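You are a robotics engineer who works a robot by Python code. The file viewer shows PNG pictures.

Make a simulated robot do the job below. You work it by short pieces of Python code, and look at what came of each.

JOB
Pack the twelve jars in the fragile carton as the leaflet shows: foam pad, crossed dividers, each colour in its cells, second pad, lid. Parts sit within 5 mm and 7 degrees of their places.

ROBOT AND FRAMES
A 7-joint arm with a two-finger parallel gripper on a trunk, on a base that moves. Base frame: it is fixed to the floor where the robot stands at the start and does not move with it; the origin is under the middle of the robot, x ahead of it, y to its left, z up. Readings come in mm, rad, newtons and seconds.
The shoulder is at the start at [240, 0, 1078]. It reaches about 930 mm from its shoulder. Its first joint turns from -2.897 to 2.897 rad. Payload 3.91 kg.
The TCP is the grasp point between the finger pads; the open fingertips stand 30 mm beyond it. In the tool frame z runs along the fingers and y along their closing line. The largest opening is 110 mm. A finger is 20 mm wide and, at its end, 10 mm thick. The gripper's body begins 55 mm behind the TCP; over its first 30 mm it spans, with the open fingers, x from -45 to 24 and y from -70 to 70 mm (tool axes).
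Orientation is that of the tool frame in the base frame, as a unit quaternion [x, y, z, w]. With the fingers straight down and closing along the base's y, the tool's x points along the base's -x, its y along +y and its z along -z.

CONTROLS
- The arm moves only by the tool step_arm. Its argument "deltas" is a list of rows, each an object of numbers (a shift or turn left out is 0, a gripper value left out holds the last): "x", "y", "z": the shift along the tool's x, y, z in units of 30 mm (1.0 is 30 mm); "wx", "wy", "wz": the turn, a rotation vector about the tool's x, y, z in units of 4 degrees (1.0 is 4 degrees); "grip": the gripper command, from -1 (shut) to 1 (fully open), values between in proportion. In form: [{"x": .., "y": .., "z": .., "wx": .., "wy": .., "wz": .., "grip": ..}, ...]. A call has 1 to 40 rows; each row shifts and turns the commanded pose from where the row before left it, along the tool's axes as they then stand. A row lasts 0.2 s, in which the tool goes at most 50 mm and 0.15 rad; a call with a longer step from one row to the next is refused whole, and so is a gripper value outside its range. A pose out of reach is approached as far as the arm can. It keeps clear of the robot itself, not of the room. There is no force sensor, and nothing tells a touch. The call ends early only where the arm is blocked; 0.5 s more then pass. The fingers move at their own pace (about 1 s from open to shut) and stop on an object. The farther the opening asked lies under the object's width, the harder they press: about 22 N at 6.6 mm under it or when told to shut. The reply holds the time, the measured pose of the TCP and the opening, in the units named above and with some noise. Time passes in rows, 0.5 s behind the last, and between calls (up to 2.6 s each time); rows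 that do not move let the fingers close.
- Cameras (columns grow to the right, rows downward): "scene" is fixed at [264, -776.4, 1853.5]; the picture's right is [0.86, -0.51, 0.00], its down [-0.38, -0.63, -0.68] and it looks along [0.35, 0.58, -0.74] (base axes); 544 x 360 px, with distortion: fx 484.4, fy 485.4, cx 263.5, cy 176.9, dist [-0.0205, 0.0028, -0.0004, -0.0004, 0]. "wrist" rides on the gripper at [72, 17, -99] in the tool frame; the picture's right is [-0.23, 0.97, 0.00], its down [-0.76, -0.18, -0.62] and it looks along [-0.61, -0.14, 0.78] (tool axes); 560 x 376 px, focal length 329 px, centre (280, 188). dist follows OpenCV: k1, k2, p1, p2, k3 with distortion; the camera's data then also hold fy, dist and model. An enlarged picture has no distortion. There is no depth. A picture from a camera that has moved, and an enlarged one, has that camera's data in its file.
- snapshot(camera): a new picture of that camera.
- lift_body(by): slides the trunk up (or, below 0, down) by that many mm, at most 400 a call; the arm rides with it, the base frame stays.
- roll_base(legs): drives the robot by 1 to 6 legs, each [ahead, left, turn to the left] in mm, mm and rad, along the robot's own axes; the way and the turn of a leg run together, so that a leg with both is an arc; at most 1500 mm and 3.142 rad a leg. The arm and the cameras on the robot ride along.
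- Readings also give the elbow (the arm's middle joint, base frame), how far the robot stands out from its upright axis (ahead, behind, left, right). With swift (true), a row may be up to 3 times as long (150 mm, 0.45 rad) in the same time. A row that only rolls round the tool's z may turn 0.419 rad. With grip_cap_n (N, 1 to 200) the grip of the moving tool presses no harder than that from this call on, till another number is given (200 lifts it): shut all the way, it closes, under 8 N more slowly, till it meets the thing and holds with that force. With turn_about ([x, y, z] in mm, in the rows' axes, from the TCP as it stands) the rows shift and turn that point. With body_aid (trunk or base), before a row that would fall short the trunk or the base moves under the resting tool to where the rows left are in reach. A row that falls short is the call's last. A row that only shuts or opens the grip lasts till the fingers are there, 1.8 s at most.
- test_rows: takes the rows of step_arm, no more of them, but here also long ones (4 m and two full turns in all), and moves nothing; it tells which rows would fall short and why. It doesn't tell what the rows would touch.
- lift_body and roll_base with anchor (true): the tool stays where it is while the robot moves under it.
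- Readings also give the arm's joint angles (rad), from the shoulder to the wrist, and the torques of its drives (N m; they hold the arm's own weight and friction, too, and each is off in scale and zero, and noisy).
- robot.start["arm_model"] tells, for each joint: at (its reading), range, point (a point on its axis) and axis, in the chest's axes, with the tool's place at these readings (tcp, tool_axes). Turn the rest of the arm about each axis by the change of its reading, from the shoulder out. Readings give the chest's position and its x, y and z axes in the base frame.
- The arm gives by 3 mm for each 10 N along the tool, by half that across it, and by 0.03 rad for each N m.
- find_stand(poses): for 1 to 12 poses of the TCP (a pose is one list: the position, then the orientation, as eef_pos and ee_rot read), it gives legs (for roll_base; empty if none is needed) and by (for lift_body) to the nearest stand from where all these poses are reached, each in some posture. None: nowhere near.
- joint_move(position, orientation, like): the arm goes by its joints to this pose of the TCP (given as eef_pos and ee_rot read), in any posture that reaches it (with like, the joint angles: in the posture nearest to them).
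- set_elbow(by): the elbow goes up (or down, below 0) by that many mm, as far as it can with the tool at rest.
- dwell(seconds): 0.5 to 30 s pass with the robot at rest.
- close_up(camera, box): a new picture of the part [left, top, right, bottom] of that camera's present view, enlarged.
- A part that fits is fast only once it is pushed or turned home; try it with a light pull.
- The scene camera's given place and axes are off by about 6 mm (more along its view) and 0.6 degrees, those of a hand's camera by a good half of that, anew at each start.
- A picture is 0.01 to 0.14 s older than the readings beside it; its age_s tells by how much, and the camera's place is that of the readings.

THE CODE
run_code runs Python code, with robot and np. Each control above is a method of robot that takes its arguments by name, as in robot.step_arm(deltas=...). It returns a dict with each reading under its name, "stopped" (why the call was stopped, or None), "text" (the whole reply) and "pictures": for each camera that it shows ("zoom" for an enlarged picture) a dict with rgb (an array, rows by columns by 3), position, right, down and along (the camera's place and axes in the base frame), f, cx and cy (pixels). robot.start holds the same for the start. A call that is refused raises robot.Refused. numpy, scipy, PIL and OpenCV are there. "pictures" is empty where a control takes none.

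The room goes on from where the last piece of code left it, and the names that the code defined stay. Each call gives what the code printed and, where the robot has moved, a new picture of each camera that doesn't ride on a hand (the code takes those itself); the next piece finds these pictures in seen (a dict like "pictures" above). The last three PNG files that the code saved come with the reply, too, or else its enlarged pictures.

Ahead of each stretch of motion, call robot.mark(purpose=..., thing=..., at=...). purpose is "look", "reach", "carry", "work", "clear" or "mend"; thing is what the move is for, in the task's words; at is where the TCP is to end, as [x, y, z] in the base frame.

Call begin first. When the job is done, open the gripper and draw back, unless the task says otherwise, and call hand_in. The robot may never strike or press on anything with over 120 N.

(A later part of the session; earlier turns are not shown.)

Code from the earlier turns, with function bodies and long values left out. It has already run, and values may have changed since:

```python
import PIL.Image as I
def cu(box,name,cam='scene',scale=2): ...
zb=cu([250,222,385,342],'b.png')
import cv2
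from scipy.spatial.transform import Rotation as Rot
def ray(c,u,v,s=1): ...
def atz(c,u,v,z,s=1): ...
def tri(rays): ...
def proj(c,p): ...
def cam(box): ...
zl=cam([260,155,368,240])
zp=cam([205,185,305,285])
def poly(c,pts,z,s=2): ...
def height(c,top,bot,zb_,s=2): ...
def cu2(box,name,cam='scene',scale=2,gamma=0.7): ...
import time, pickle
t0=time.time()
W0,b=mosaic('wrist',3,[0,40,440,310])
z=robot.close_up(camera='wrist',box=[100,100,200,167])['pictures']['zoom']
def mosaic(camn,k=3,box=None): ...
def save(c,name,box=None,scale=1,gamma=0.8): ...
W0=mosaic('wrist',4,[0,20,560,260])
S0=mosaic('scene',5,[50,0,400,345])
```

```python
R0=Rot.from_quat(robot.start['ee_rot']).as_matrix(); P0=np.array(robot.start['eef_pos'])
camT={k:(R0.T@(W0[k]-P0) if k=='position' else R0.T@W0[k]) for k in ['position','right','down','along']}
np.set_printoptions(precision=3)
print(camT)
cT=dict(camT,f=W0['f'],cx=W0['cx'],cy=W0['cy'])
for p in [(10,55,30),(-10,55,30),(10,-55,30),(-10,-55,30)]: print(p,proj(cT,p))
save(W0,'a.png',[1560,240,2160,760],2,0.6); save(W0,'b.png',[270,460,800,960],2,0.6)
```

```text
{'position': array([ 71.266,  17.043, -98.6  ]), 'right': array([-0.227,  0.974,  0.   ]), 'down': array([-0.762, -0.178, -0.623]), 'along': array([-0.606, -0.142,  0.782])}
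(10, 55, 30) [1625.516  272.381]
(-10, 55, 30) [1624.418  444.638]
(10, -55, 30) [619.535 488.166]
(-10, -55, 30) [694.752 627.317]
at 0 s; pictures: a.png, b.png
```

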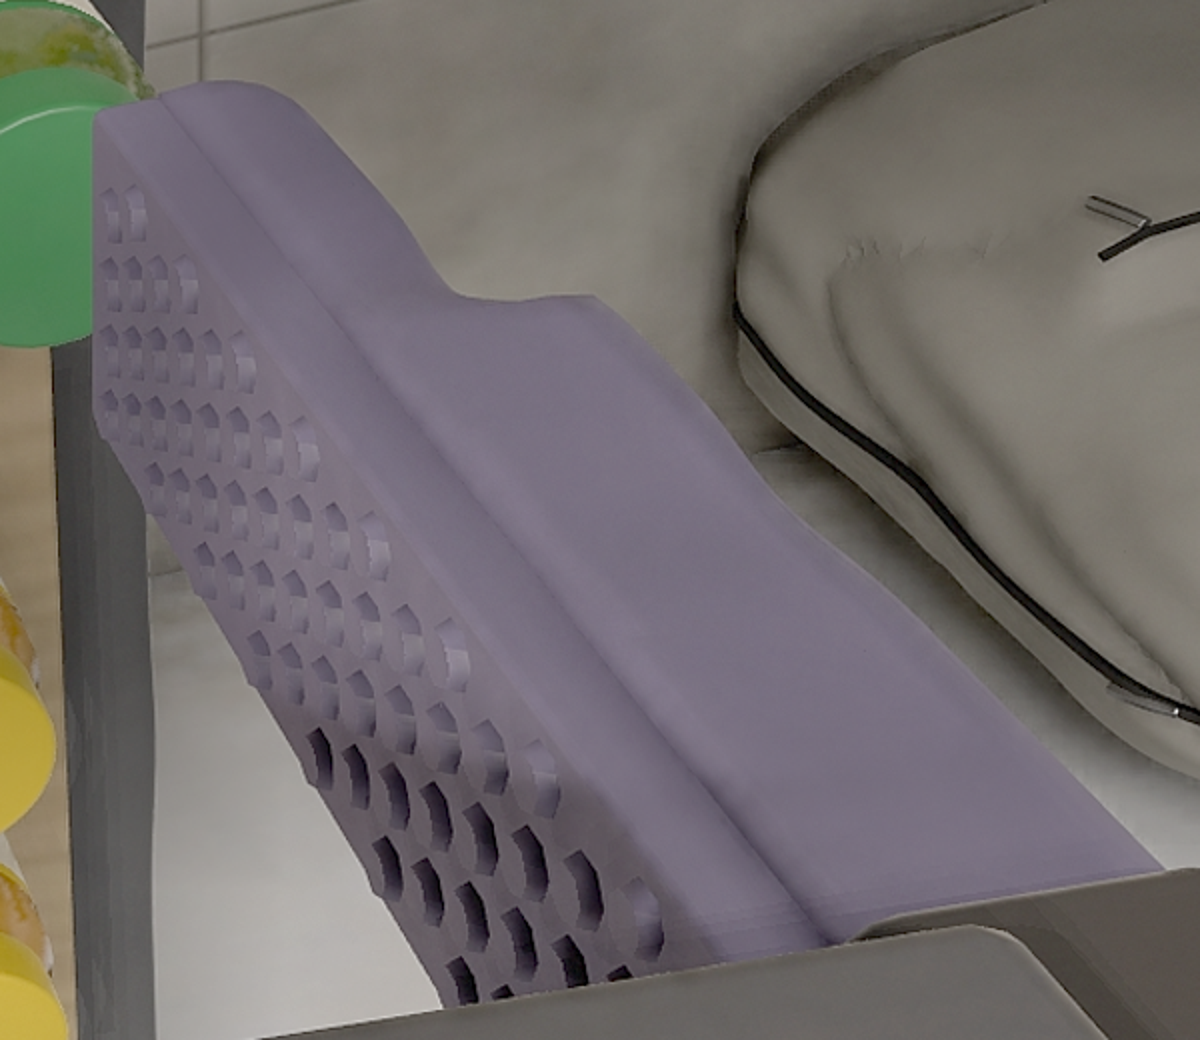

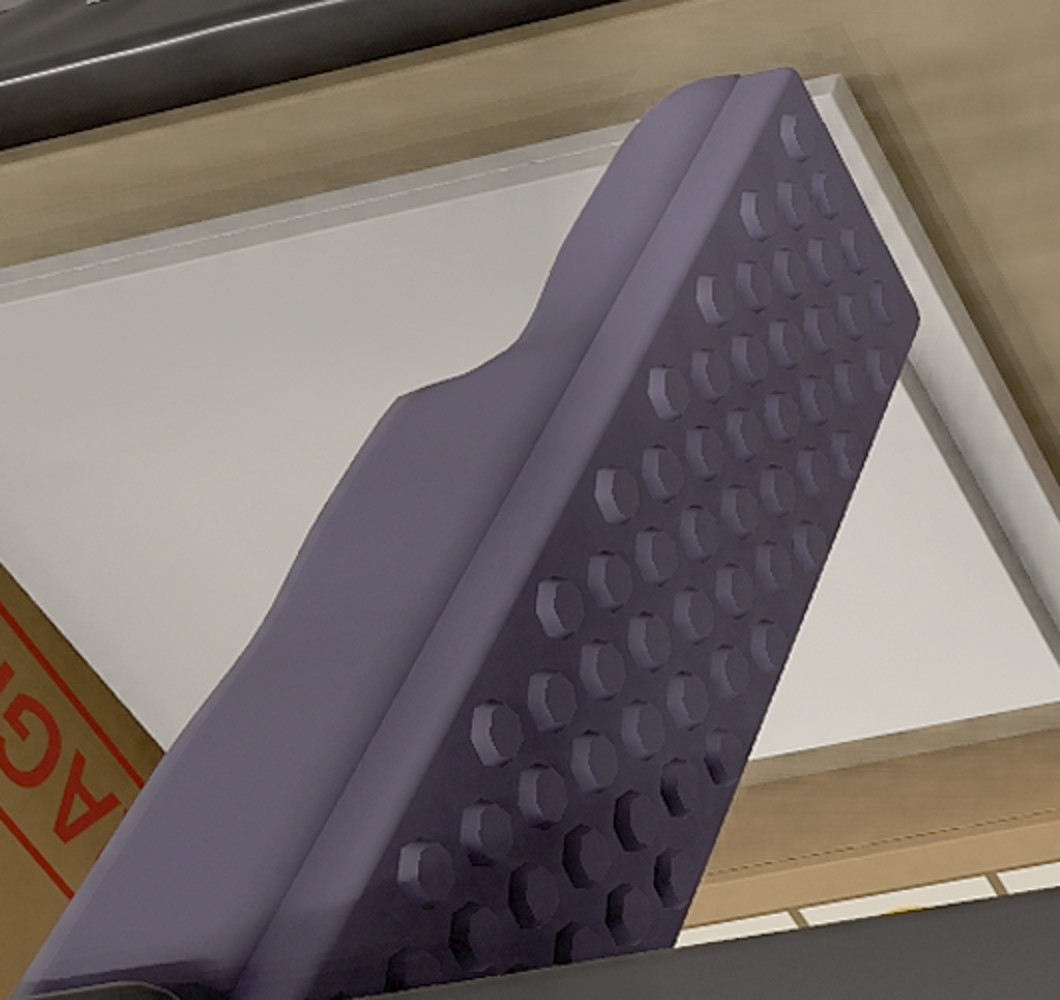

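```python
from scipy.spatial.transform import Slerp
RD=np.diag([-1.,1,-1])
def RY(deg): return Rot.from_euler('z',deg,degrees=True).as_matrix()@RD
def g_of(w): return float(np.clip(2*w/110.-1,-1,1))
class St: pass
C=St(); C.p=P0.copy(); C.R=R0.copy(); C.w=110.; C.log=[]
def plan(wps,acc=500.,start=None):
    """wps: dicts p,R,w(opening),v(mm/s),r(blend radius at this waypoint). returns list of (p,R,w)"""
    p0,Rr,w0_=(C.p,C.R,C.w) if start is None else start
    Ps=[np.array(p0,float)];Rs=[Rr];Ws=[w0_];Vs=[];Bs=[0]
    for q in wps:
        Ps.append(np.array(q.get('p',Ps[-1]),float));Rs.append(q.get('R',Rs[-1]));Ws.append(q.get('w',Ws[-1]));Vs.append(q.get('v',220.));Bs.append(q.get('r',0))
    n=len(wps)
    rv=[Rot.from_matrix(Rs[i+1]@Rs[i].T).as_rotvec() for i in range(n)]
    L=[max(np.linalg.norm(Ps[i+1]-Ps[i]),np.linalg.norm(rv[i])*320,1e-3) for i in range(n)]
    S=np.r_[0,np.cumsum(L)]
    B=[0]+[min(Bs[i],0.5*L[i-1] if (i>1 and Bs[i-1]>0) else L[i-1]*0.95,0.5*L[i] if (i<n-1 and Bs[i+1]>0) else L[i]*0.95) for i in range(1,n)]+[0]
    def ramp(s,s0,b):
        if b<=0: return max(0,s-s0)
        return 0 if s<s0-b else (s-s0 if s>s0+b else (s-s0+b)**2/(4*b))
    def pose(s):
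        p=Ps[0].copy();R=Rs[0];w=Ws[0]
        for i in range(n):
            u=(ramp(s,S[i],B[i])-ramp(s,S[i+1],B[i+1]))/L[i]; u=min(max(u,0),1)
            p=p+u*(Ps[i+1]-Ps[i]);R=Rot.from_rotvec(u*rv[i]).as_matrix()@R;w=w+u*(Ws[i+1]-Ws[i])
        return p,R,w
    ss=np.linspace(0,S[-1],max(int(S[-1]*2),20)+1); ds=ss[1]
    v=np.array([Vs[min(np.searchsorted(S,s,'right')-1,n-1)] for s in ss],float); v[0]=v[-1]=0
    for i in range(1,n):
        if B[i]==0:
            a=(Ps[i]-Ps[i-1]);b=(Ps[i+1]-Ps[i]); 
            if a@b<0.95*np.linalg.norm(a)*np.linalg.norm(b): j=int(round(S[i]/ds)); v[j]=min(v[j],15)
    for i in range(1,len(v)): v[i]=min(v[i],np.sqrt(v[i-1]**2+2*acc*ds))
    for i in range(len(v)-2,-1,-1): v[i]=min(v[i],np.sqrt(v[i+1]**2+2*acc*ds))
    t=np.r_[0,np.cumsum(2*ds/(v[1:]+v[:-1]))]
    N=max(1,int(np.ceil(t[-1]/0.2)))
    return [pose(np.interp(k*t[-1]/N,t,ss)) for k in range(1,N+1)]
def rows_of(seq,start=None):
    p,R=(C.p,C.R) if start is None else start[:2]; rows=[]
    for q,Q,w in seq:
        d=R.T@(q-p)/30; a=np.degrees(Rot.from_matrix(R.T@Q).as_rotvec())/4
        rows.append(dict(x=float(d[0]),y=float(d[1]),z=float(d[2]),wx=float(a[0]),wy=float(a[1]),wz=float(a[2]),grip=g_of(w))); p,R=q,Q
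    return rows
def report(r):
    p=np.array(r['eef_pos']);R=Rot.from_quat(r['ee_rot']).as_matrix()
    C.last=r
    print('t',r['t'],'pos',p,'err',np.round(p-C.p,1),'roterr',np.round(np.degrees(Rot.from_matrix(R@C.R.T).as_rotvec()),2),'w',r['gripper_width'],'stopped',r['stopped'])
    print('   q',r['joint angles'],'tau',r['joint torques'],'elbow',r['elbow'],'chest',r['chest position'])
def run(seq,**kw):
    for i in range(0,len(seq),40):
        part=seq[i:i+40]
        r=robot.step_arm(deltas=rows_of(part),**kw); C.p,C.R,C.w=part[-1]; C.log.append((C.p.copy(),C.R.copy(),C.w,{k:v for k,v in r.items() if k!='pictures'}))
        if r['stopped']: print(r['text']); break
    report(r); return r
def go(wps,acc=500.,**kw): return run(plan(wps,acc),**kw)
def test(wps):
    seq=plan([dict(q,v=220) for q in wps]); seq=seq[::-1][::int(np.ceil(len(seq)/40))][::-1]
    r=robot.test_rows(deltas=rows_of(seq)); print(r['text'])
def mark(purpose,thing,at): robot.mark(purpose=purpose,thing=thing,at=[float(x) for x in at])
for s in (90,-90):
    test([dict(p=[655,-81,800],R=RY(2)),dict(p=[655,-81,900]),dict(p=[697,-303,900],R=RY(s)),dict(p=[697,-303,770]),dict(p=[697,-303,900]),dict(p=[880,215,900]),dict(p=[880,215,800]),dict(p=[880,215,900]),dict(p=[697,-303,900],R=RY(0)),dict(p=[697,-303,800])])
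print(len(plan([dict(p=[560,60,1000],R=RY(2),w=70)])))
```

```text
every row is in reach
would fall short: row 10, 11, 12, 13, 14, 15, 16, 17, 18, 19, 20, 21, 22, 23, 24 (row 10: joint 7 at its end (1 is at the shoulder); short by 8.0 mm and 0.07 rad; another posture of the arm reaches the last pose; with body_aid the robot looks for a place from which the rows are in reach)
8
at 0 s; pictures: scene
```

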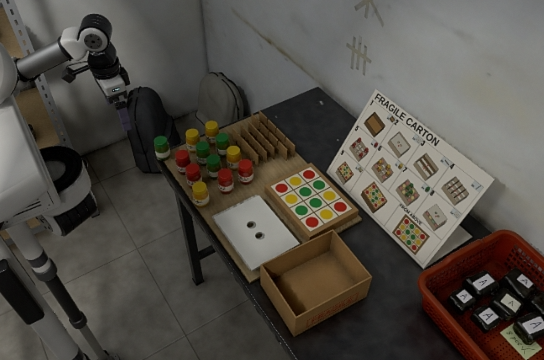

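```python
mark('reach','foam pad',[656,-81,795])
r=go([dict(p=[590,20,975],R=RY(2),w=70)])
def wshot(k=4,box=[0,0,560,290]):
    c=mosaic('wrist',k,box); c['read']={kk:C.last[kk] for kk in ['eef_pos','ee_rot','gripper_width','joint angles','chest position','t']}; c['cmd']=(C.p.copy(),C.R.copy(),C.w)
    VIEWS.append(c); return c
W0['read']={kk:robot.start[kk] for kk in ['eef_pos','ee_rot','gripper_width','joint angles','chest position','t']}; W0['cmd']=(P0,R0,110)
VIEWS=[W0]
W1=wshot(); save(W1,'a.png',None,0.7)
R=Rot.from_quat(r['ee_rot']).as_matrix();print({k:(R.T@(W1[k]-r['eef_pos']) if k=='position' else R.T@W1[k]) for k in ['position','right','down','along']})
print(r['text'])
```

```text
t 2.2 pos [589.7  18.3 976.3] err [-0.3 -1.7  1.3] roterr [ 0.11  0.   -0.17] w 71.0 stopped None
   q [-1.251, 1.869, 1.391, 2.283, 1.23, 1.506, 2.061] tau [-1.18, 11.05, -7.37, -2.34, 0.08, 0.19, 0.06] elbow [380.0, 314.4, 1189.7] chest [140.8, 0.1, 1079.7]
{'position': array([ 72.086,  17.307, -95.768]), 'right': array([-0.226,  0.974,  0.003]), 'down': array([-0.762, -0.175, -0.623]), 'along': array([-0.606, -0.143,  0.782])}
t: 2.2
eef_pos: [589.7, 18.3, 976.3]
ee_rot: [-0.016, 1.0, 0.001, 0.0]
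gripper_width: 71.0
joint angles: [-1.251, 1.869, 1.391, 2.283, 1.23, 1.506, 2.061]
joint torques: [-1.18, 11.05, -7.37, -2.34, 0.08, 0.19, 0.06]
elbow: [380.0, 314.4, 1189.7]
joints allow a turn about the tool's z of: [1.047, -1.222]
trunk travel left (down, up): [-593.0, 89.0]
robot x, y, heading: [2.3, 1.2, -0.002]
stands out: [639.0, 340.0, 386.0, 340.0]
chest position: [140.8, 0.1, 1079.7]
chest axes: [[1.0, 0.0, -0.0001], [0.0, 1.0, 0.0001], [0.0001, -0.0001, 1.0]]
at 2 s; pictures: scene, a.png
```

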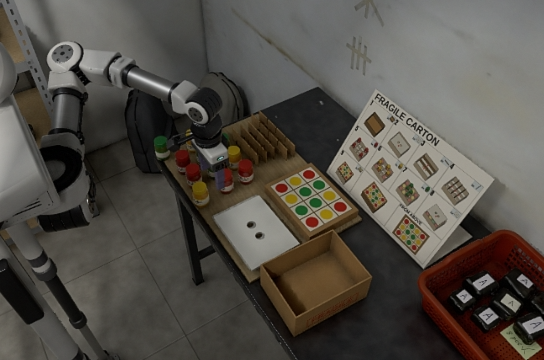

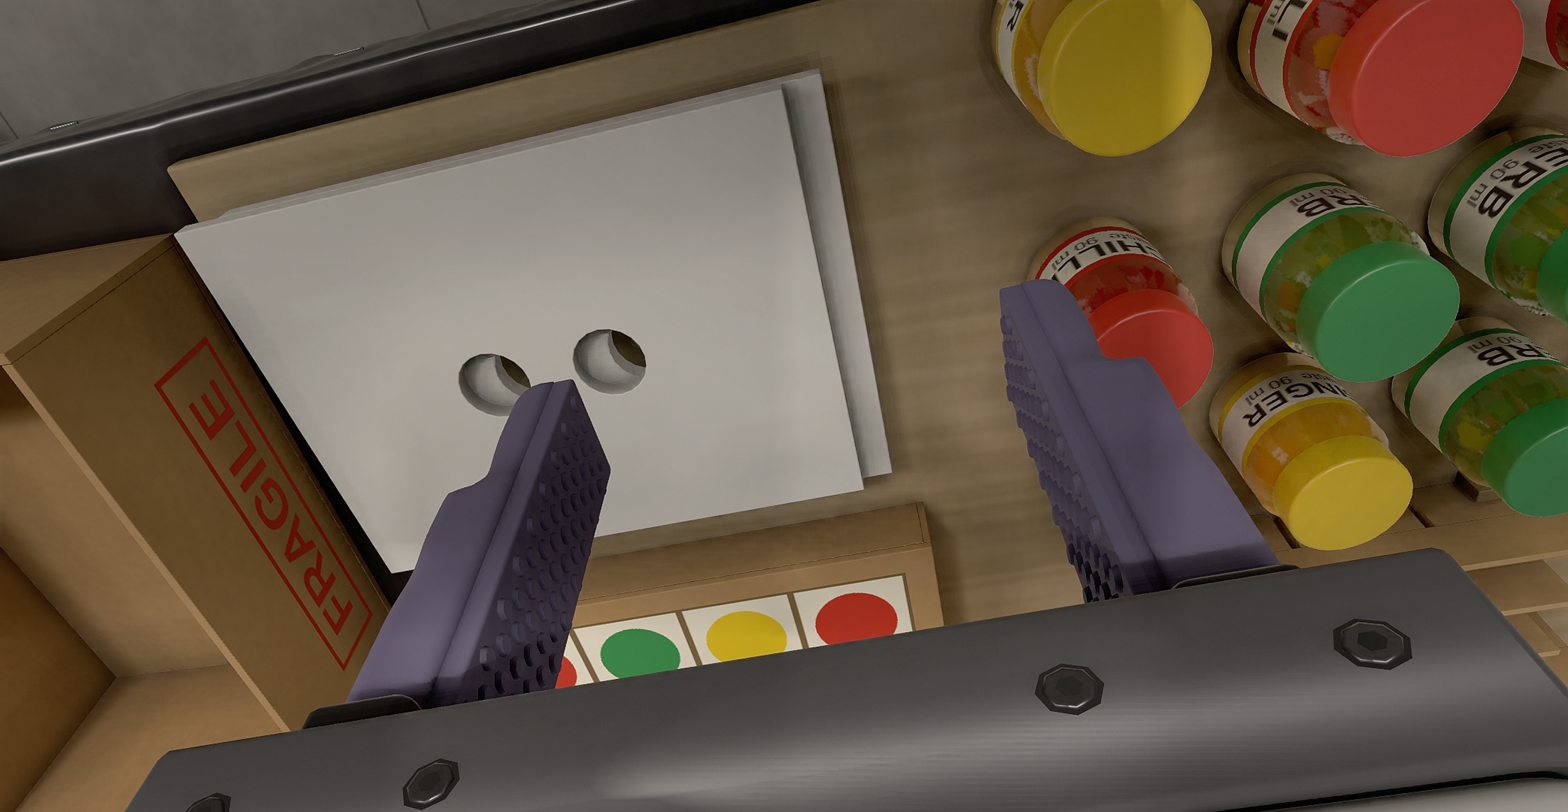

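```python
for i in range(3):
    s=robot.snapshot(camera='wrist'); c=s['pictures']['wrist']; print(s['text'],s['taken'],c['position'],c['along'].tolist(),c['age_s'])
print(W1['position'])
rr=robot.test_rows(deltas=[dict(x=0)]); print(rr)
r=robot.dwell(seconds=0.5); report(r)
c=robot.snapshot(camera='wrist')['pictures']['wrist']; print(c['position'],c['along'].tolist(),c['age_s'])
R=Rot.from_quat(r['ee_rot']).as_matrix();print({k:(R.T@(c[k]-r['eef_pos']) if k=='position' else R.T@c[k]) for k in ['position','right','down','along']})
```

```text
taken  [ 517.1   33.1 1072.1] [0.6107, -0.1219, -0.7824] 0.027
taken  [ 517.1   33.1 1072.1] [0.6107, -0.1219, -0.7824] 0.027
taken  [ 517.1   33.1 1072.1] [0.6107, -0.1219, -0.7824] 0.027
[ 517.1   33.1 1072.1]
{'stopped': None, 'text': 'every row is in reach', 'every row is in reach': '', 'pictures': {}}
t 2.8 pos [589.5  18.7 976.5] err [-0.5 -1.3  1.5] roterr [ 0.   -0.11 -0.17] w 71.0 stopped None
   q [-1.253, 1.869, 1.391, 2.285, 1.23, 1.506, 2.061] tau [-0.9, 11.13, -7.22, -2.57, 0.0, 0.3, 0.04] elbow [380.0, 314.4, 1189.7] chest [140.7, 0.1, 1079.7]
[ 517.4   33.8 1073.2] [0.6126, -0.1217, -0.781] 0.036
{'position': array([ 71.387,  17.396, -96.843]), 'right': array([-0.226,  0.974,  0.001]), 'down': array([-0.762, -0.176, -0.623]), 'along': array([-0.607, -0.141,  0.782])}
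at 3 s; pictures: scene
```

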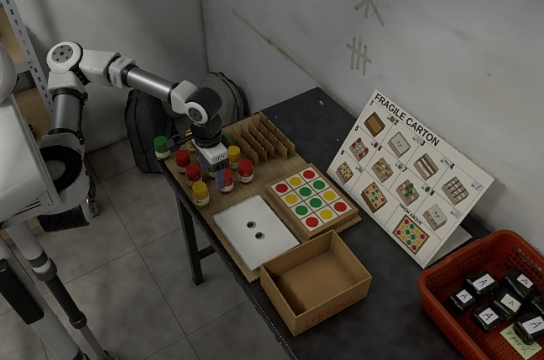

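```python
np.set_printoptions(precision=1)
def crops(c,pts,name,half=30,scale=5,gamma=0.7,cols=5):
    """contact sheet of crops round pts with a cross at each pt and ticks each 10 px"""
    tiles=[]
    for n,(u,v) in (pts.items() if isinstance(pts,dict) else enumerate(pts)):
        M=np.array([[scale,0,(half-u)*scale],[0,scale,(half-v)*scale]],float)
        t=cv2.warpAffine(c['rgb'],M,(2*half*scale,2*half*scale),flags=cv2.INTER_CUBIC)
        t=(255*(t/255.)**gamma); lo,hi=np.percentile(t,0.5),np.percentile(t,99.5); t=np.clip((t-lo)/(hi-lo+1e-6)*235+10,0,255).astype(np.uint8).copy()
        m=half*scale
        for a,b in [((m-14,m),(m-4,m)),((m+4,m),(m+14,m)),((m,m-14),(m,m-4)),((m,m+4),(m,m+14))]: cv2.line(t,a,b,(0,255,255),1)
        cv2.putText(t,str(n),(3,14),cv2.FONT_HERSHEY_SIMPLEX,0.5,(255,0,255),1); t[-1]=0;t[:,-1]=0
        tiles.append(t)
    while len(tiles)%cols: tiles.append(np.zeros_like(tiles[0]))
    I.fromarray(np.vstack([np.hstack(tiles[i:i+cols]) for i in range(0,len(tiles),cols)])).save(name)
d=lambda u,v:(u/0.7,v/0.7)
o0={'padA':d(126,441),'padC':d(566,567),'lowB':d(473,353),'lowC':d(586,554),'board':d(122,396),'lidB':d(622,600),'boxA':d(33,533),'boxAb':d(128,426)}
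o1={'padA':d(175,234),'padB':d(782,90),'padC':d(863,489),'padD':d(392,573),'lowB':d(819,73),'lowC':d(891,472),'board':d(167,167),'lidB':d(930,543),'boxA':d(4,361),'boxAb':d(172,235)}
for k in o0: print(k,*tri([ray(W0,*o0[k]),ray(W1,*o1[k])]))
crops(W0,o0,'a.png');crops(W1,o1,'b.png')
```

```text
padA [ 588.3 -182.3  779.8] [0.0, 0.0]
padC [734.6  22.1 780. ] [1.4, 1.4]
lowB [581.9  30.1 775.6] [0.8, 0.8]
lowC [734.6  33.9 771.3] [1.2, 1.2]
board [ 573.4 -190.4  753.6] [0.0, 0.0]
lidB [771.1  45.5 777.7] [2.8, 2.8]
boxA [ 596.9 -205.1  841.4] [0.5, 0.5]
boxAb [ 596.5 -208.4  746.2] [0.1, 0.1]
at 3 s; pictures: a.png, b.png
```

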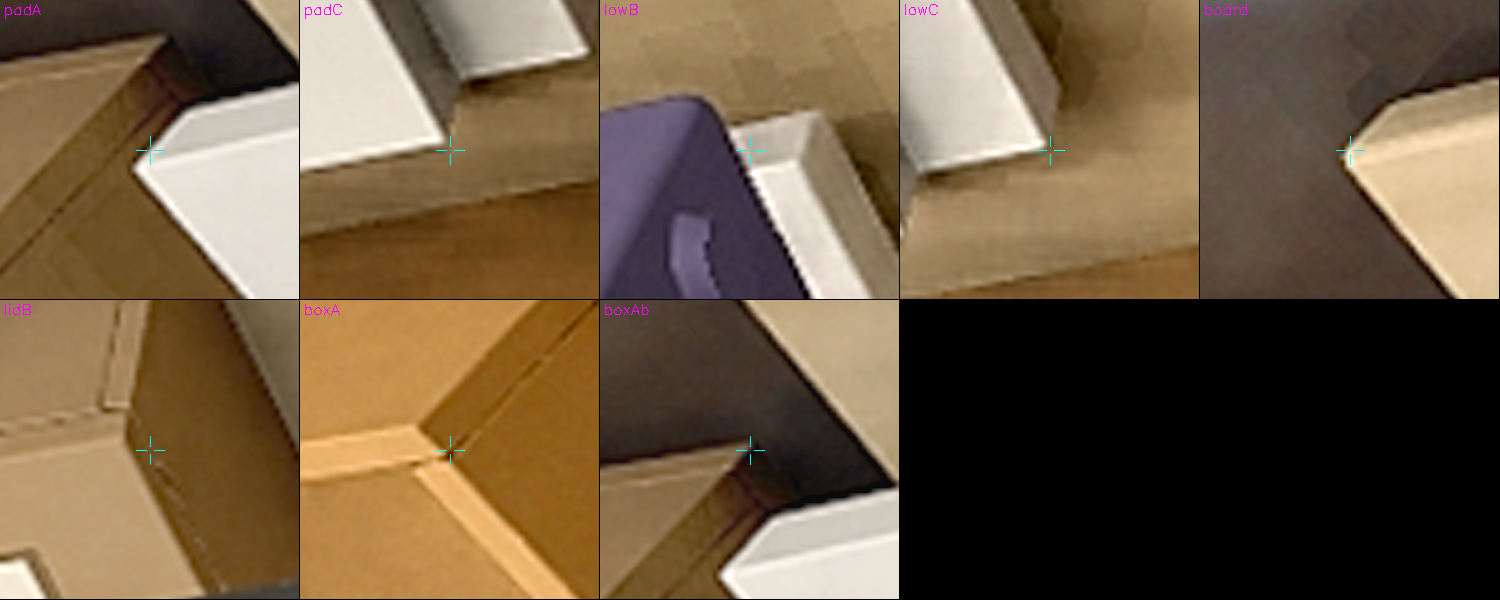

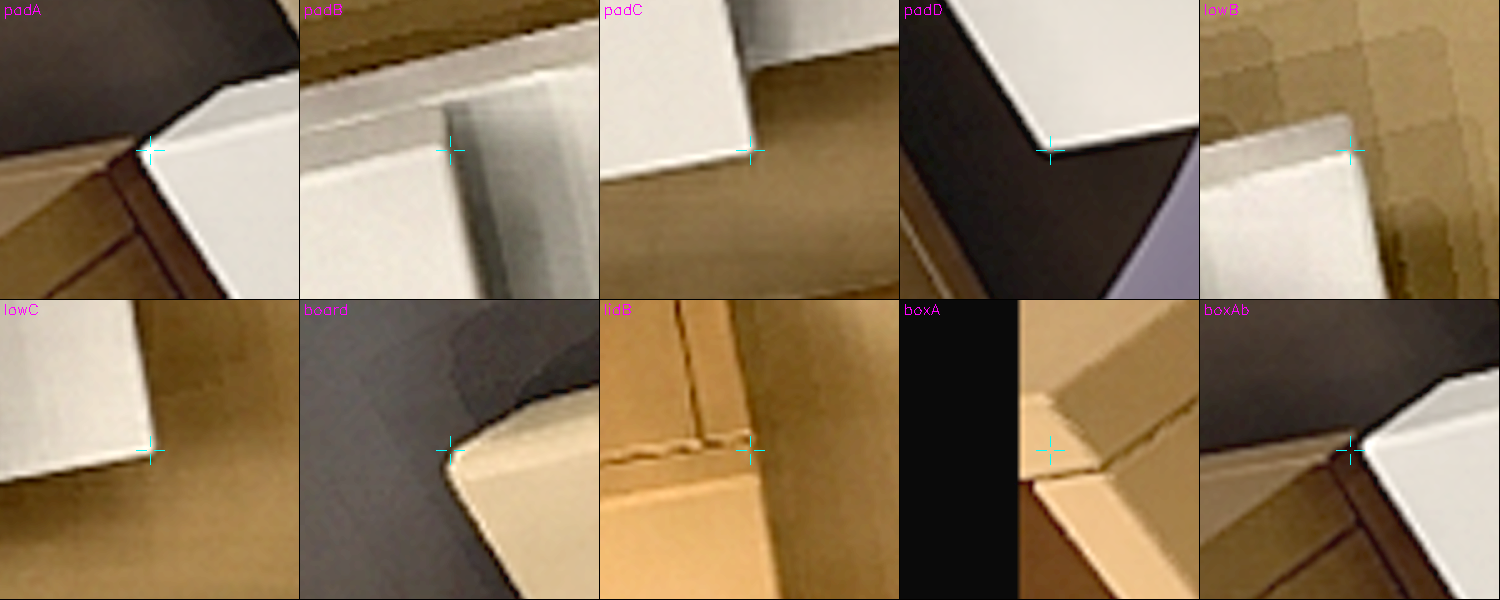

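```python
def sshot(box,k=6):
    c=mosaic('scene',k,box); c['read']={kk:C.last[kk] for kk in ['eef_pos','ee_rot','gripper_width','joint angles','chest position','t']}; c['cmd']=(C.p.copy(),C.R.copy(),C.w); SV.append(c); return c
SV=[S0]; S0['read']=W0['read']
S1=sshot([160,100,250,220]); save(S1,'a.png',None,1.5,0.6)
f0={'Rn':(1607.5,296),'Rf':(1607,452.5),'Ln':(668,494),'Lf':(730,620)}
f1={'Rn':d(1001,290),'Rf':d(1008,400),'Ln':d(572,380),'Lf':d(610,470)}
crops(W0,f0,'b.png',cols=4);crops(W1,f1,'c.png',cols=4)
```

```text
at 3 s; pictures: a.png, b.png, c.png
```

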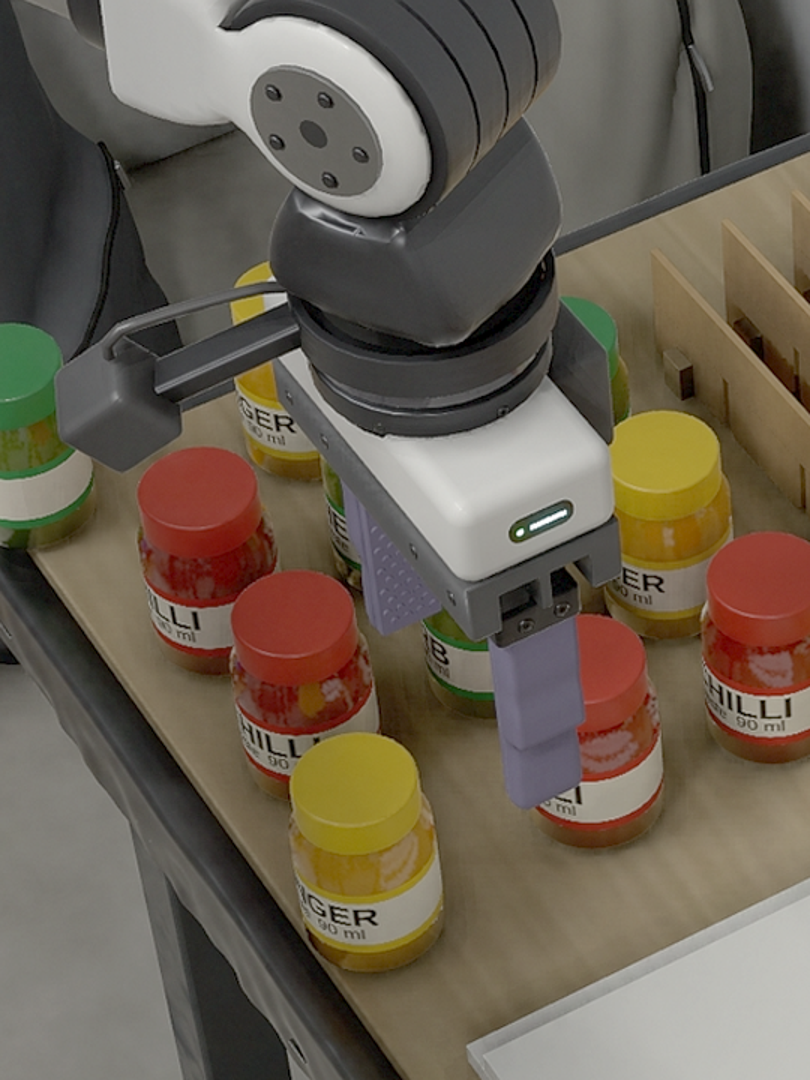

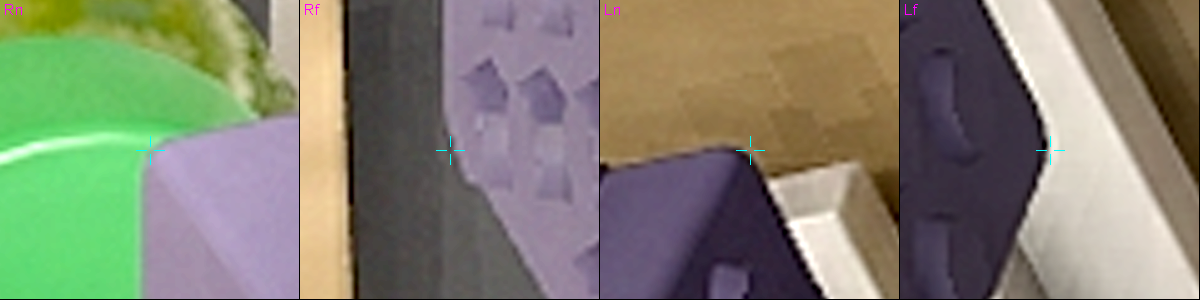

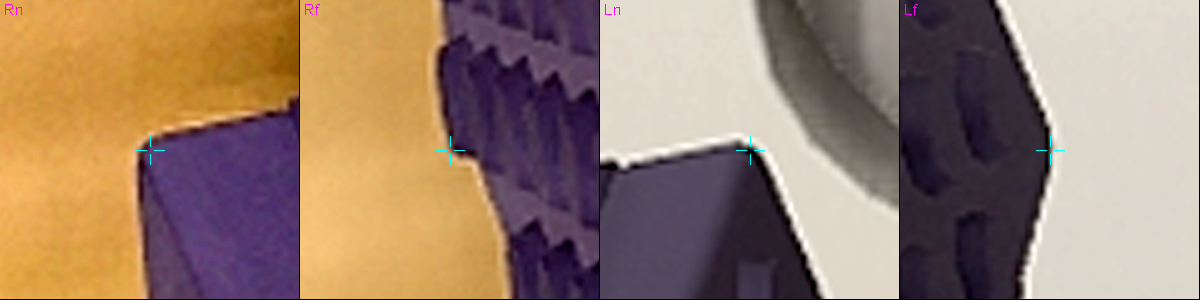

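```python
np.set_printoptions(precision=2)
NOM=dict(position=np.array([72.,17,-99]),right=np.array([-0.2264,0.974,0]),down=np.array([-0.762,-0.177,-0.623]),along=np.array([-0.6065,-0.141,0.7824]))
def tcam(c,m=NOM): return dict(m,f=c['f'],cx=c['cx'],cy=c['cy'])
def ftri(obs,sg):
    rays=[]
    for c,uv in obs:
        o,dd=ray(tcam(c),*uv); rays.append((o-np.array([0,sg*c['read']['gripper_width']/2,0]),dd))
    return tri(rays)
print('Rn',ftri([(W0,(1606,295)),(W1,(1428,412.3))],1))
print('Ln',ftri([(W0,(667,493)),(W1,(817.1,541.5))],-1))
print('Lf',ftri([(W0,(730.5,619)),(W1,(872,670))],-1))
for S,pts in [(S0,None),(S1,None)]:
    rd=S['read'];R=Rot.from_quat(rd['ee_rot']).as_matrix();p=np.array(rd['eef_pos']);w=rd['gripper_width']/2
    im=(255*(S['rgb']/255.)**0.6).astype(np.uint8).copy()
    for q in [(10,w,30),(-10,w,30),(10,-w-10,30),(-10,-w-10,30),(10,-w,30),(72,17,-99),(24,-70,-55),(-24,-70,-55)]:
        uv=proj(S,p+R@np.array(q,float)); cv2.circle(im,tuple(int(round(x)) for x in uv),2,(0,255,0),-1)
    I.fromarray(im[250:720,0:500] if S is S0 else im).resize((1000,940) if S is S0 else (1080,1440)).save('a.png' if S is S0 else 'b.png')
```

```text
Rn (array([ 3.61,  1.13, 40.19]), [0.0, 0.0])
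Ln (array([ 3.65, -0.65, 40.27]), [0.0, 0.0])
Lf (array([-15.05,  -0.22,  39.15]), [0.1, 0.1])
at 3 s; pictures: a.png, b.png
```

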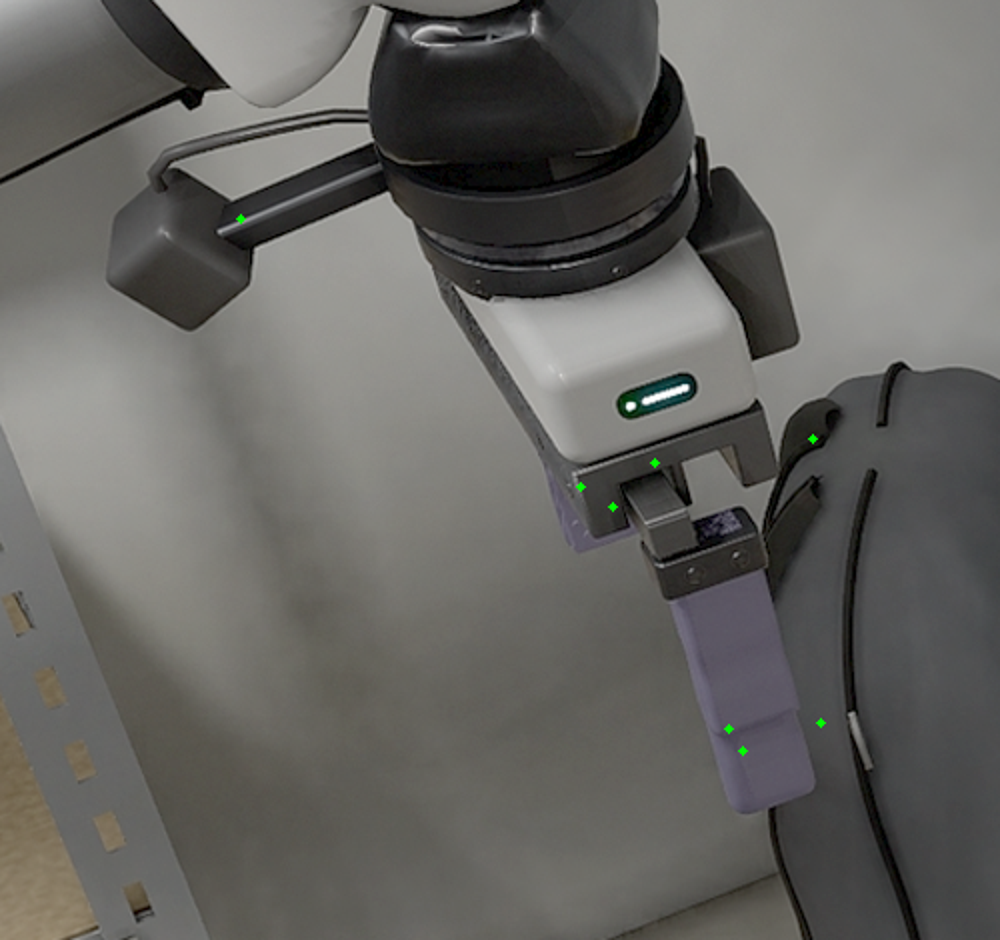

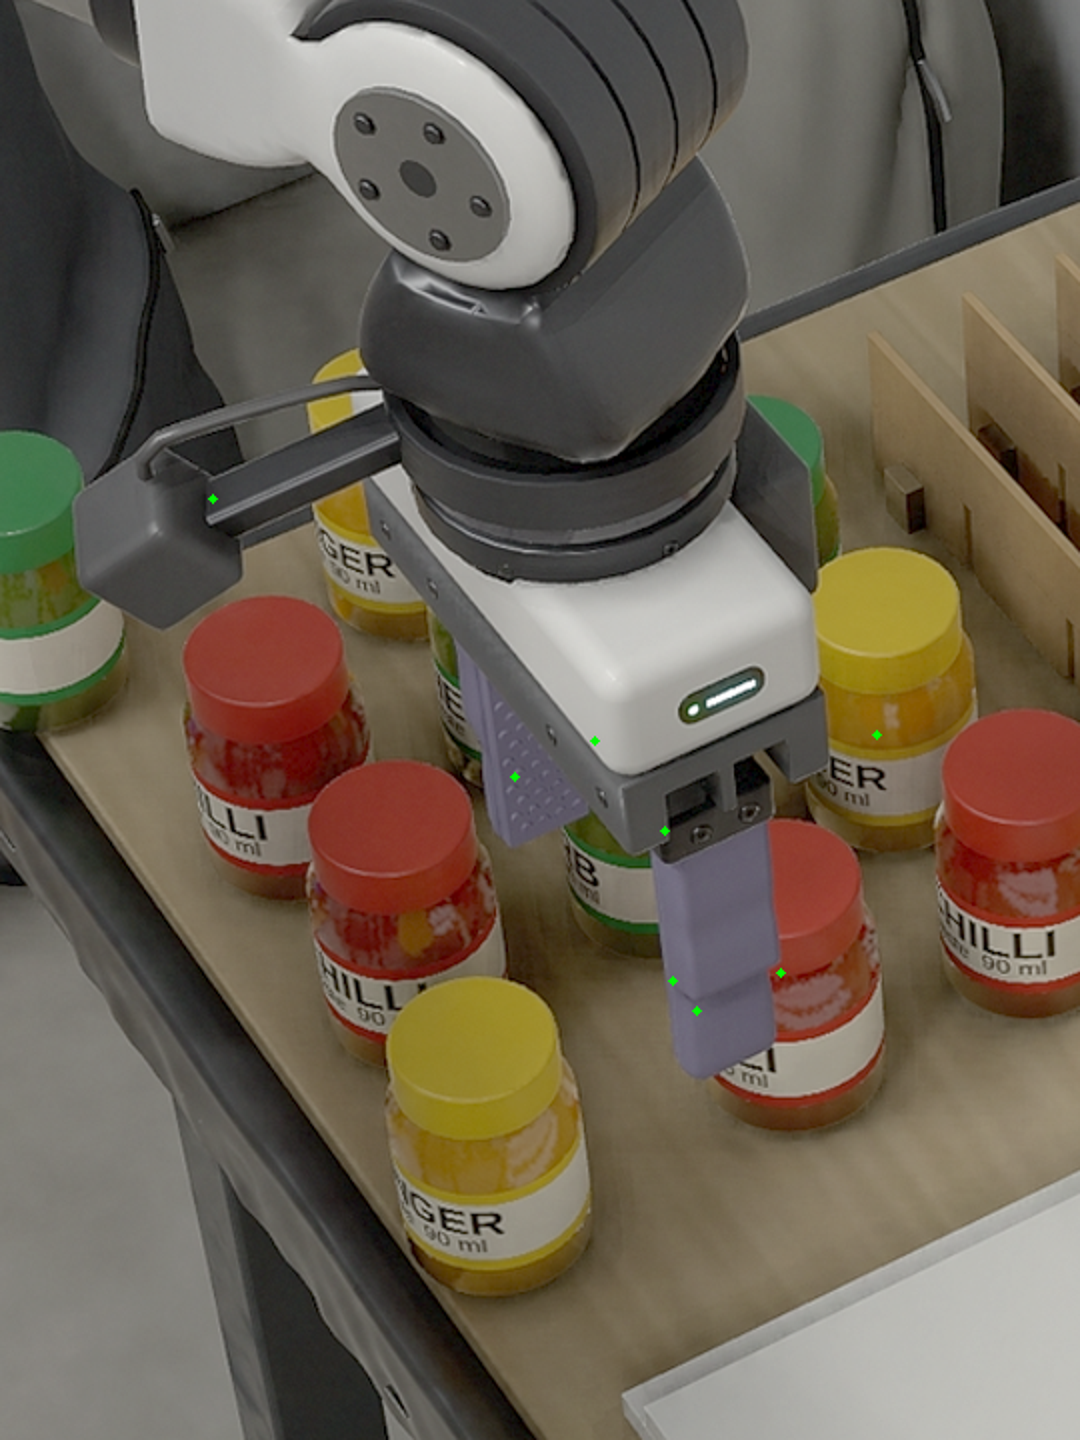

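```python
r=go([dict(p=[650,-74,880],R=RY(2),w=34)])
W2=wshot(); save(W2,'a.png',None,0.7)
S2=sshot([200,140,290,260]); save(S2,'b.png',None,1.5,0.6)
R=Rot.from_quat(r['ee_rot']).as_matrix();print({k:(R.T@(W2[k]-r['eef_pos']) if k=='position' else R.T@W2[k]) for k in ['position','right','down','along']})
```

```text
t 4.8 pos [649.2 -73.6 881.1] err [-0.8  0.4  1.1] roterr [-0.11 -0.12 -0.17] w 38.7 stopped None
   q [-0.871, 1.778, 1.672, 2.115, 1.445, 1.375, 1.885] tau [-0.2, 12.87, -7.78, -1.47, -0.01, 0.29, 0.05] elbow [493.0, 250.3, 1147.7] chest [140.7, 0.1, 1079.7]
{'position': array([ 71.64,  15.71, -97.27]), 'right': array([-0.23,  0.97,  0.  ]), 'down': array([-0.76, -0.18, -0.62]), 'along': array([-0.61, -0.14,  0.78])}
at 5 s; pictures: scene, a.png, b.png
```

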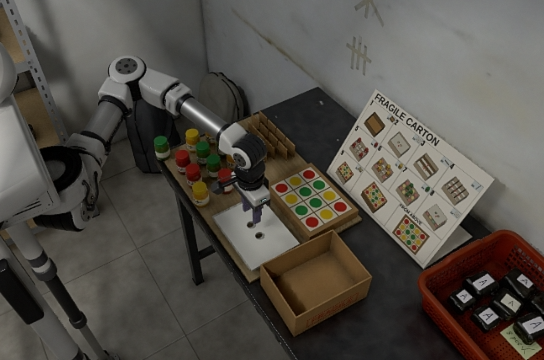

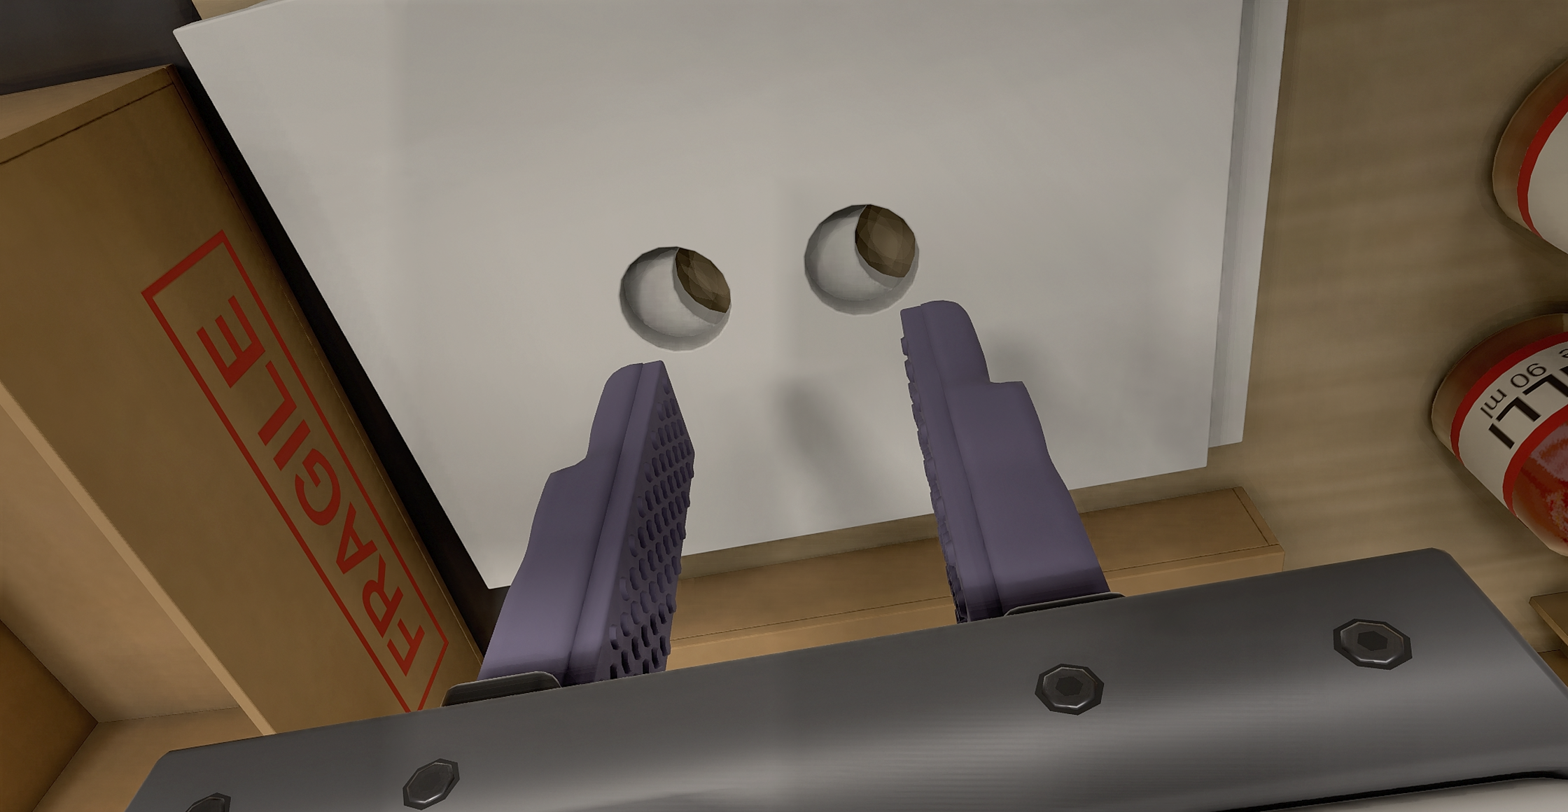

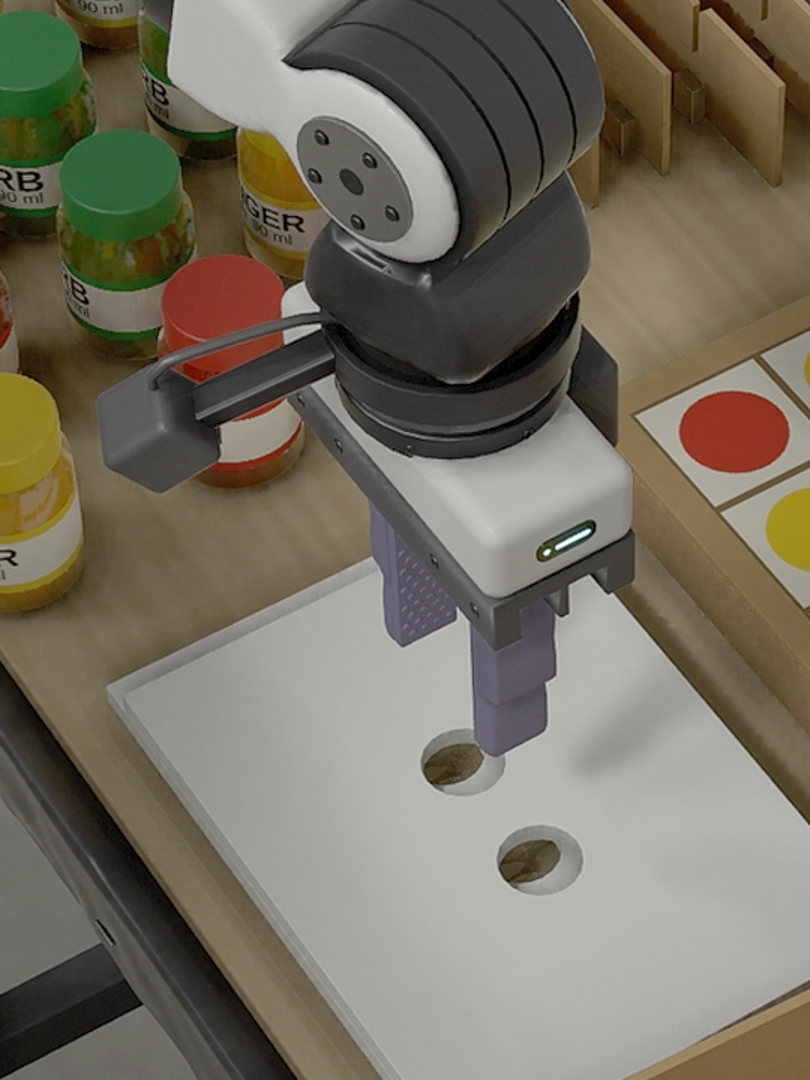

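```python
def adj(o,ch,scale=5):
    o=dict(o)
    for k,(a,b) in ch.items(): o[k]=(o[k][0]+(a%300-150)/scale,o[k][1]+(b%300-150)/scale)
    return o
O0=adj(o0,{'padA':(132,168),'padC':(447,143),'lowB':(799,161),'lowC':(1047,146),'board':(1343,158),'lidB':(125,436),'boxA':(417,427),'boxAb':(762,436)})
O1=adj(o1,{'padA':(138,150),'padB':(444,143),'padC':(754,151),'padD':(1047,153),'lowB':(1352,150),'lowC':(154,452),'board':(445,467),'lidB':(757,473),'boxA':(1046,394)}); del O1['boxAb']
o2={'padA':d(173,32),'padC':d(1207,466),'padD':d(489,588),'lowC':d(1242,441),'lidB':d(1283,552),'fr1':d(141,292),'fr2':d(222,228),'fr3':d(448,651),'Rn':d(901,311),'Ln':d(663,361),'Lf':d(694,455),'lidBb':d(1240,486),'boxAb':d(173,65),'boxIn':d(97,722)}
crops(W2,o2,'a.png')
o1b={'fr1':d(154,384),'fr2':d(206,336),'fr3':d(371,623),'lidBb':d(921,502),'prB':d(905,574),'boxIn':d(115,677)}
o0b={'fr1':d(118,524),'fr2':d(150,486),'prB':d(610,617),'lidBb':d(626,566)}
crops(W1,o1b,'b.png',cols=6);crops(W0,o0b,'c.png',cols=4)
```

```text
at 5 s; pictures: a.png, b.png, c.png
```

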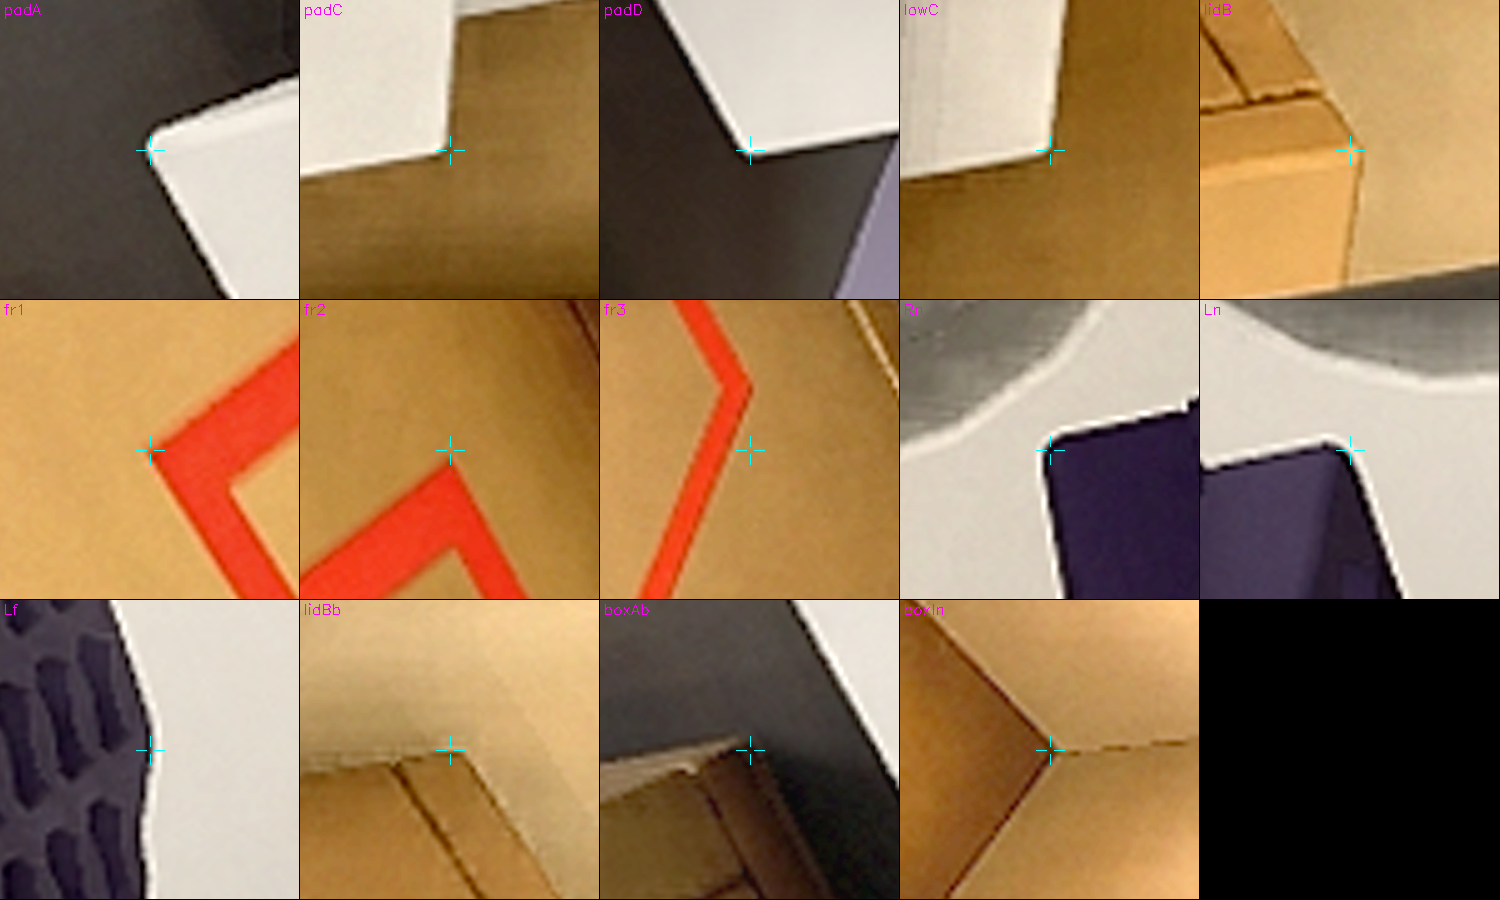

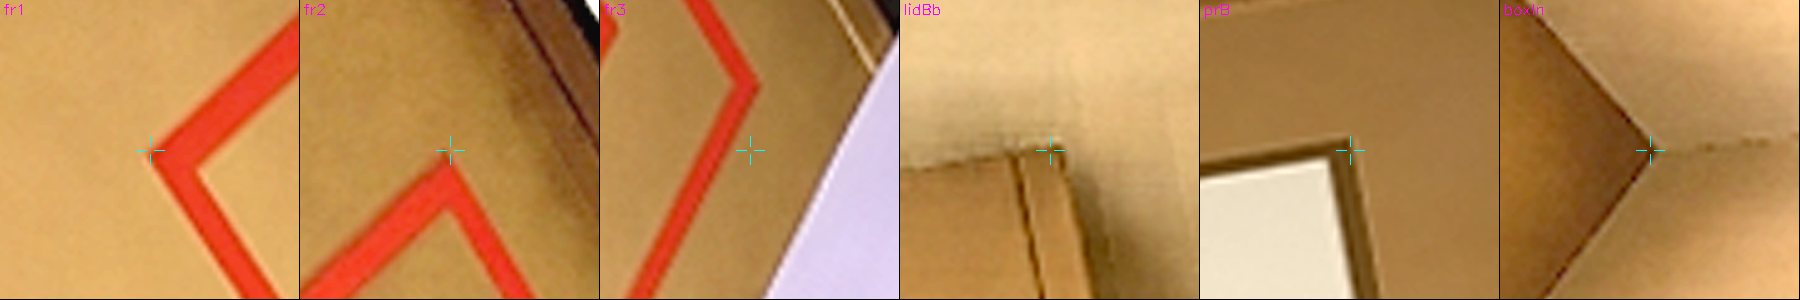

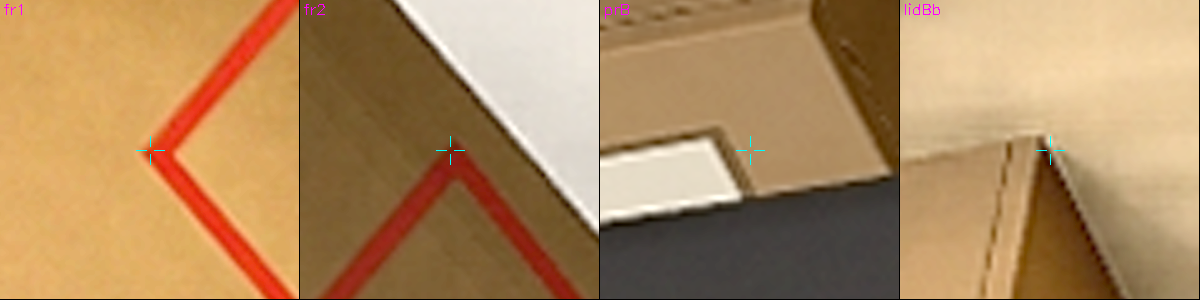

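```python
def conv(z,uv,S,s=2):
    u,v=(uv[0]+.5)/s,(uv[1]+.5)/s
    return ((u-z['cx'])/z['f']*S['f']+S['cx'],(v-z['cy'])/z['f']*S['f']+S['cy'])
os_={'padA':conv(zp,(522,607),S0),'padB':conv(zp,(247,229),S0),'padC':conv(zp,(572,73),S0),'padD':conv(zp,(863,418),S0),'lowB':conv(zp,(235,224),S0),'lowC':conv(zp,(557,67),S0),
'board':conv(zb,(140,356),S0),'lidB':conv(zl,(126,254),S0),'lidBb':conv(zl,(126,313),S0),'prB':conv(zl,(176,263),S0),'boxA':conv(zb,(204,251),S0),'boxB':conv(zb,(637,43),S0),'boxC':conv(zb,(869,326),S0),'boxD':conv(zb,(416,568),S0),
'boxDb':conv(zb,(404,681),S0),'boxCb':conv(zb,(835,444),S0),'boxIn':conv(zb,(615,168),S0),'lidC':conv(zl,(518,65),S0),'lidD':conv(zl,(918,462),S0),'lidA':conv(zl,(505,693),S0)}
crops(S0,os_,'a.png',half=15,scale=10)
crops(S1,{'Rn':(386/1.5,634/1.5),'led':(521/1.5,532/1.5),'s1':(527/1.5,625/1.5)},'b.png',half=15,scale=10,cols=3)
crops(S2,{'Rn':(403/1.5,645/1.5),'led':(546/1.5,552/1.5),'Rf':(455/1.5,617/1.5)},'c.png',half=15,scale=10,cols=3)
```

```text
at 5 s; pictures: a.png, b.png, c.png
```

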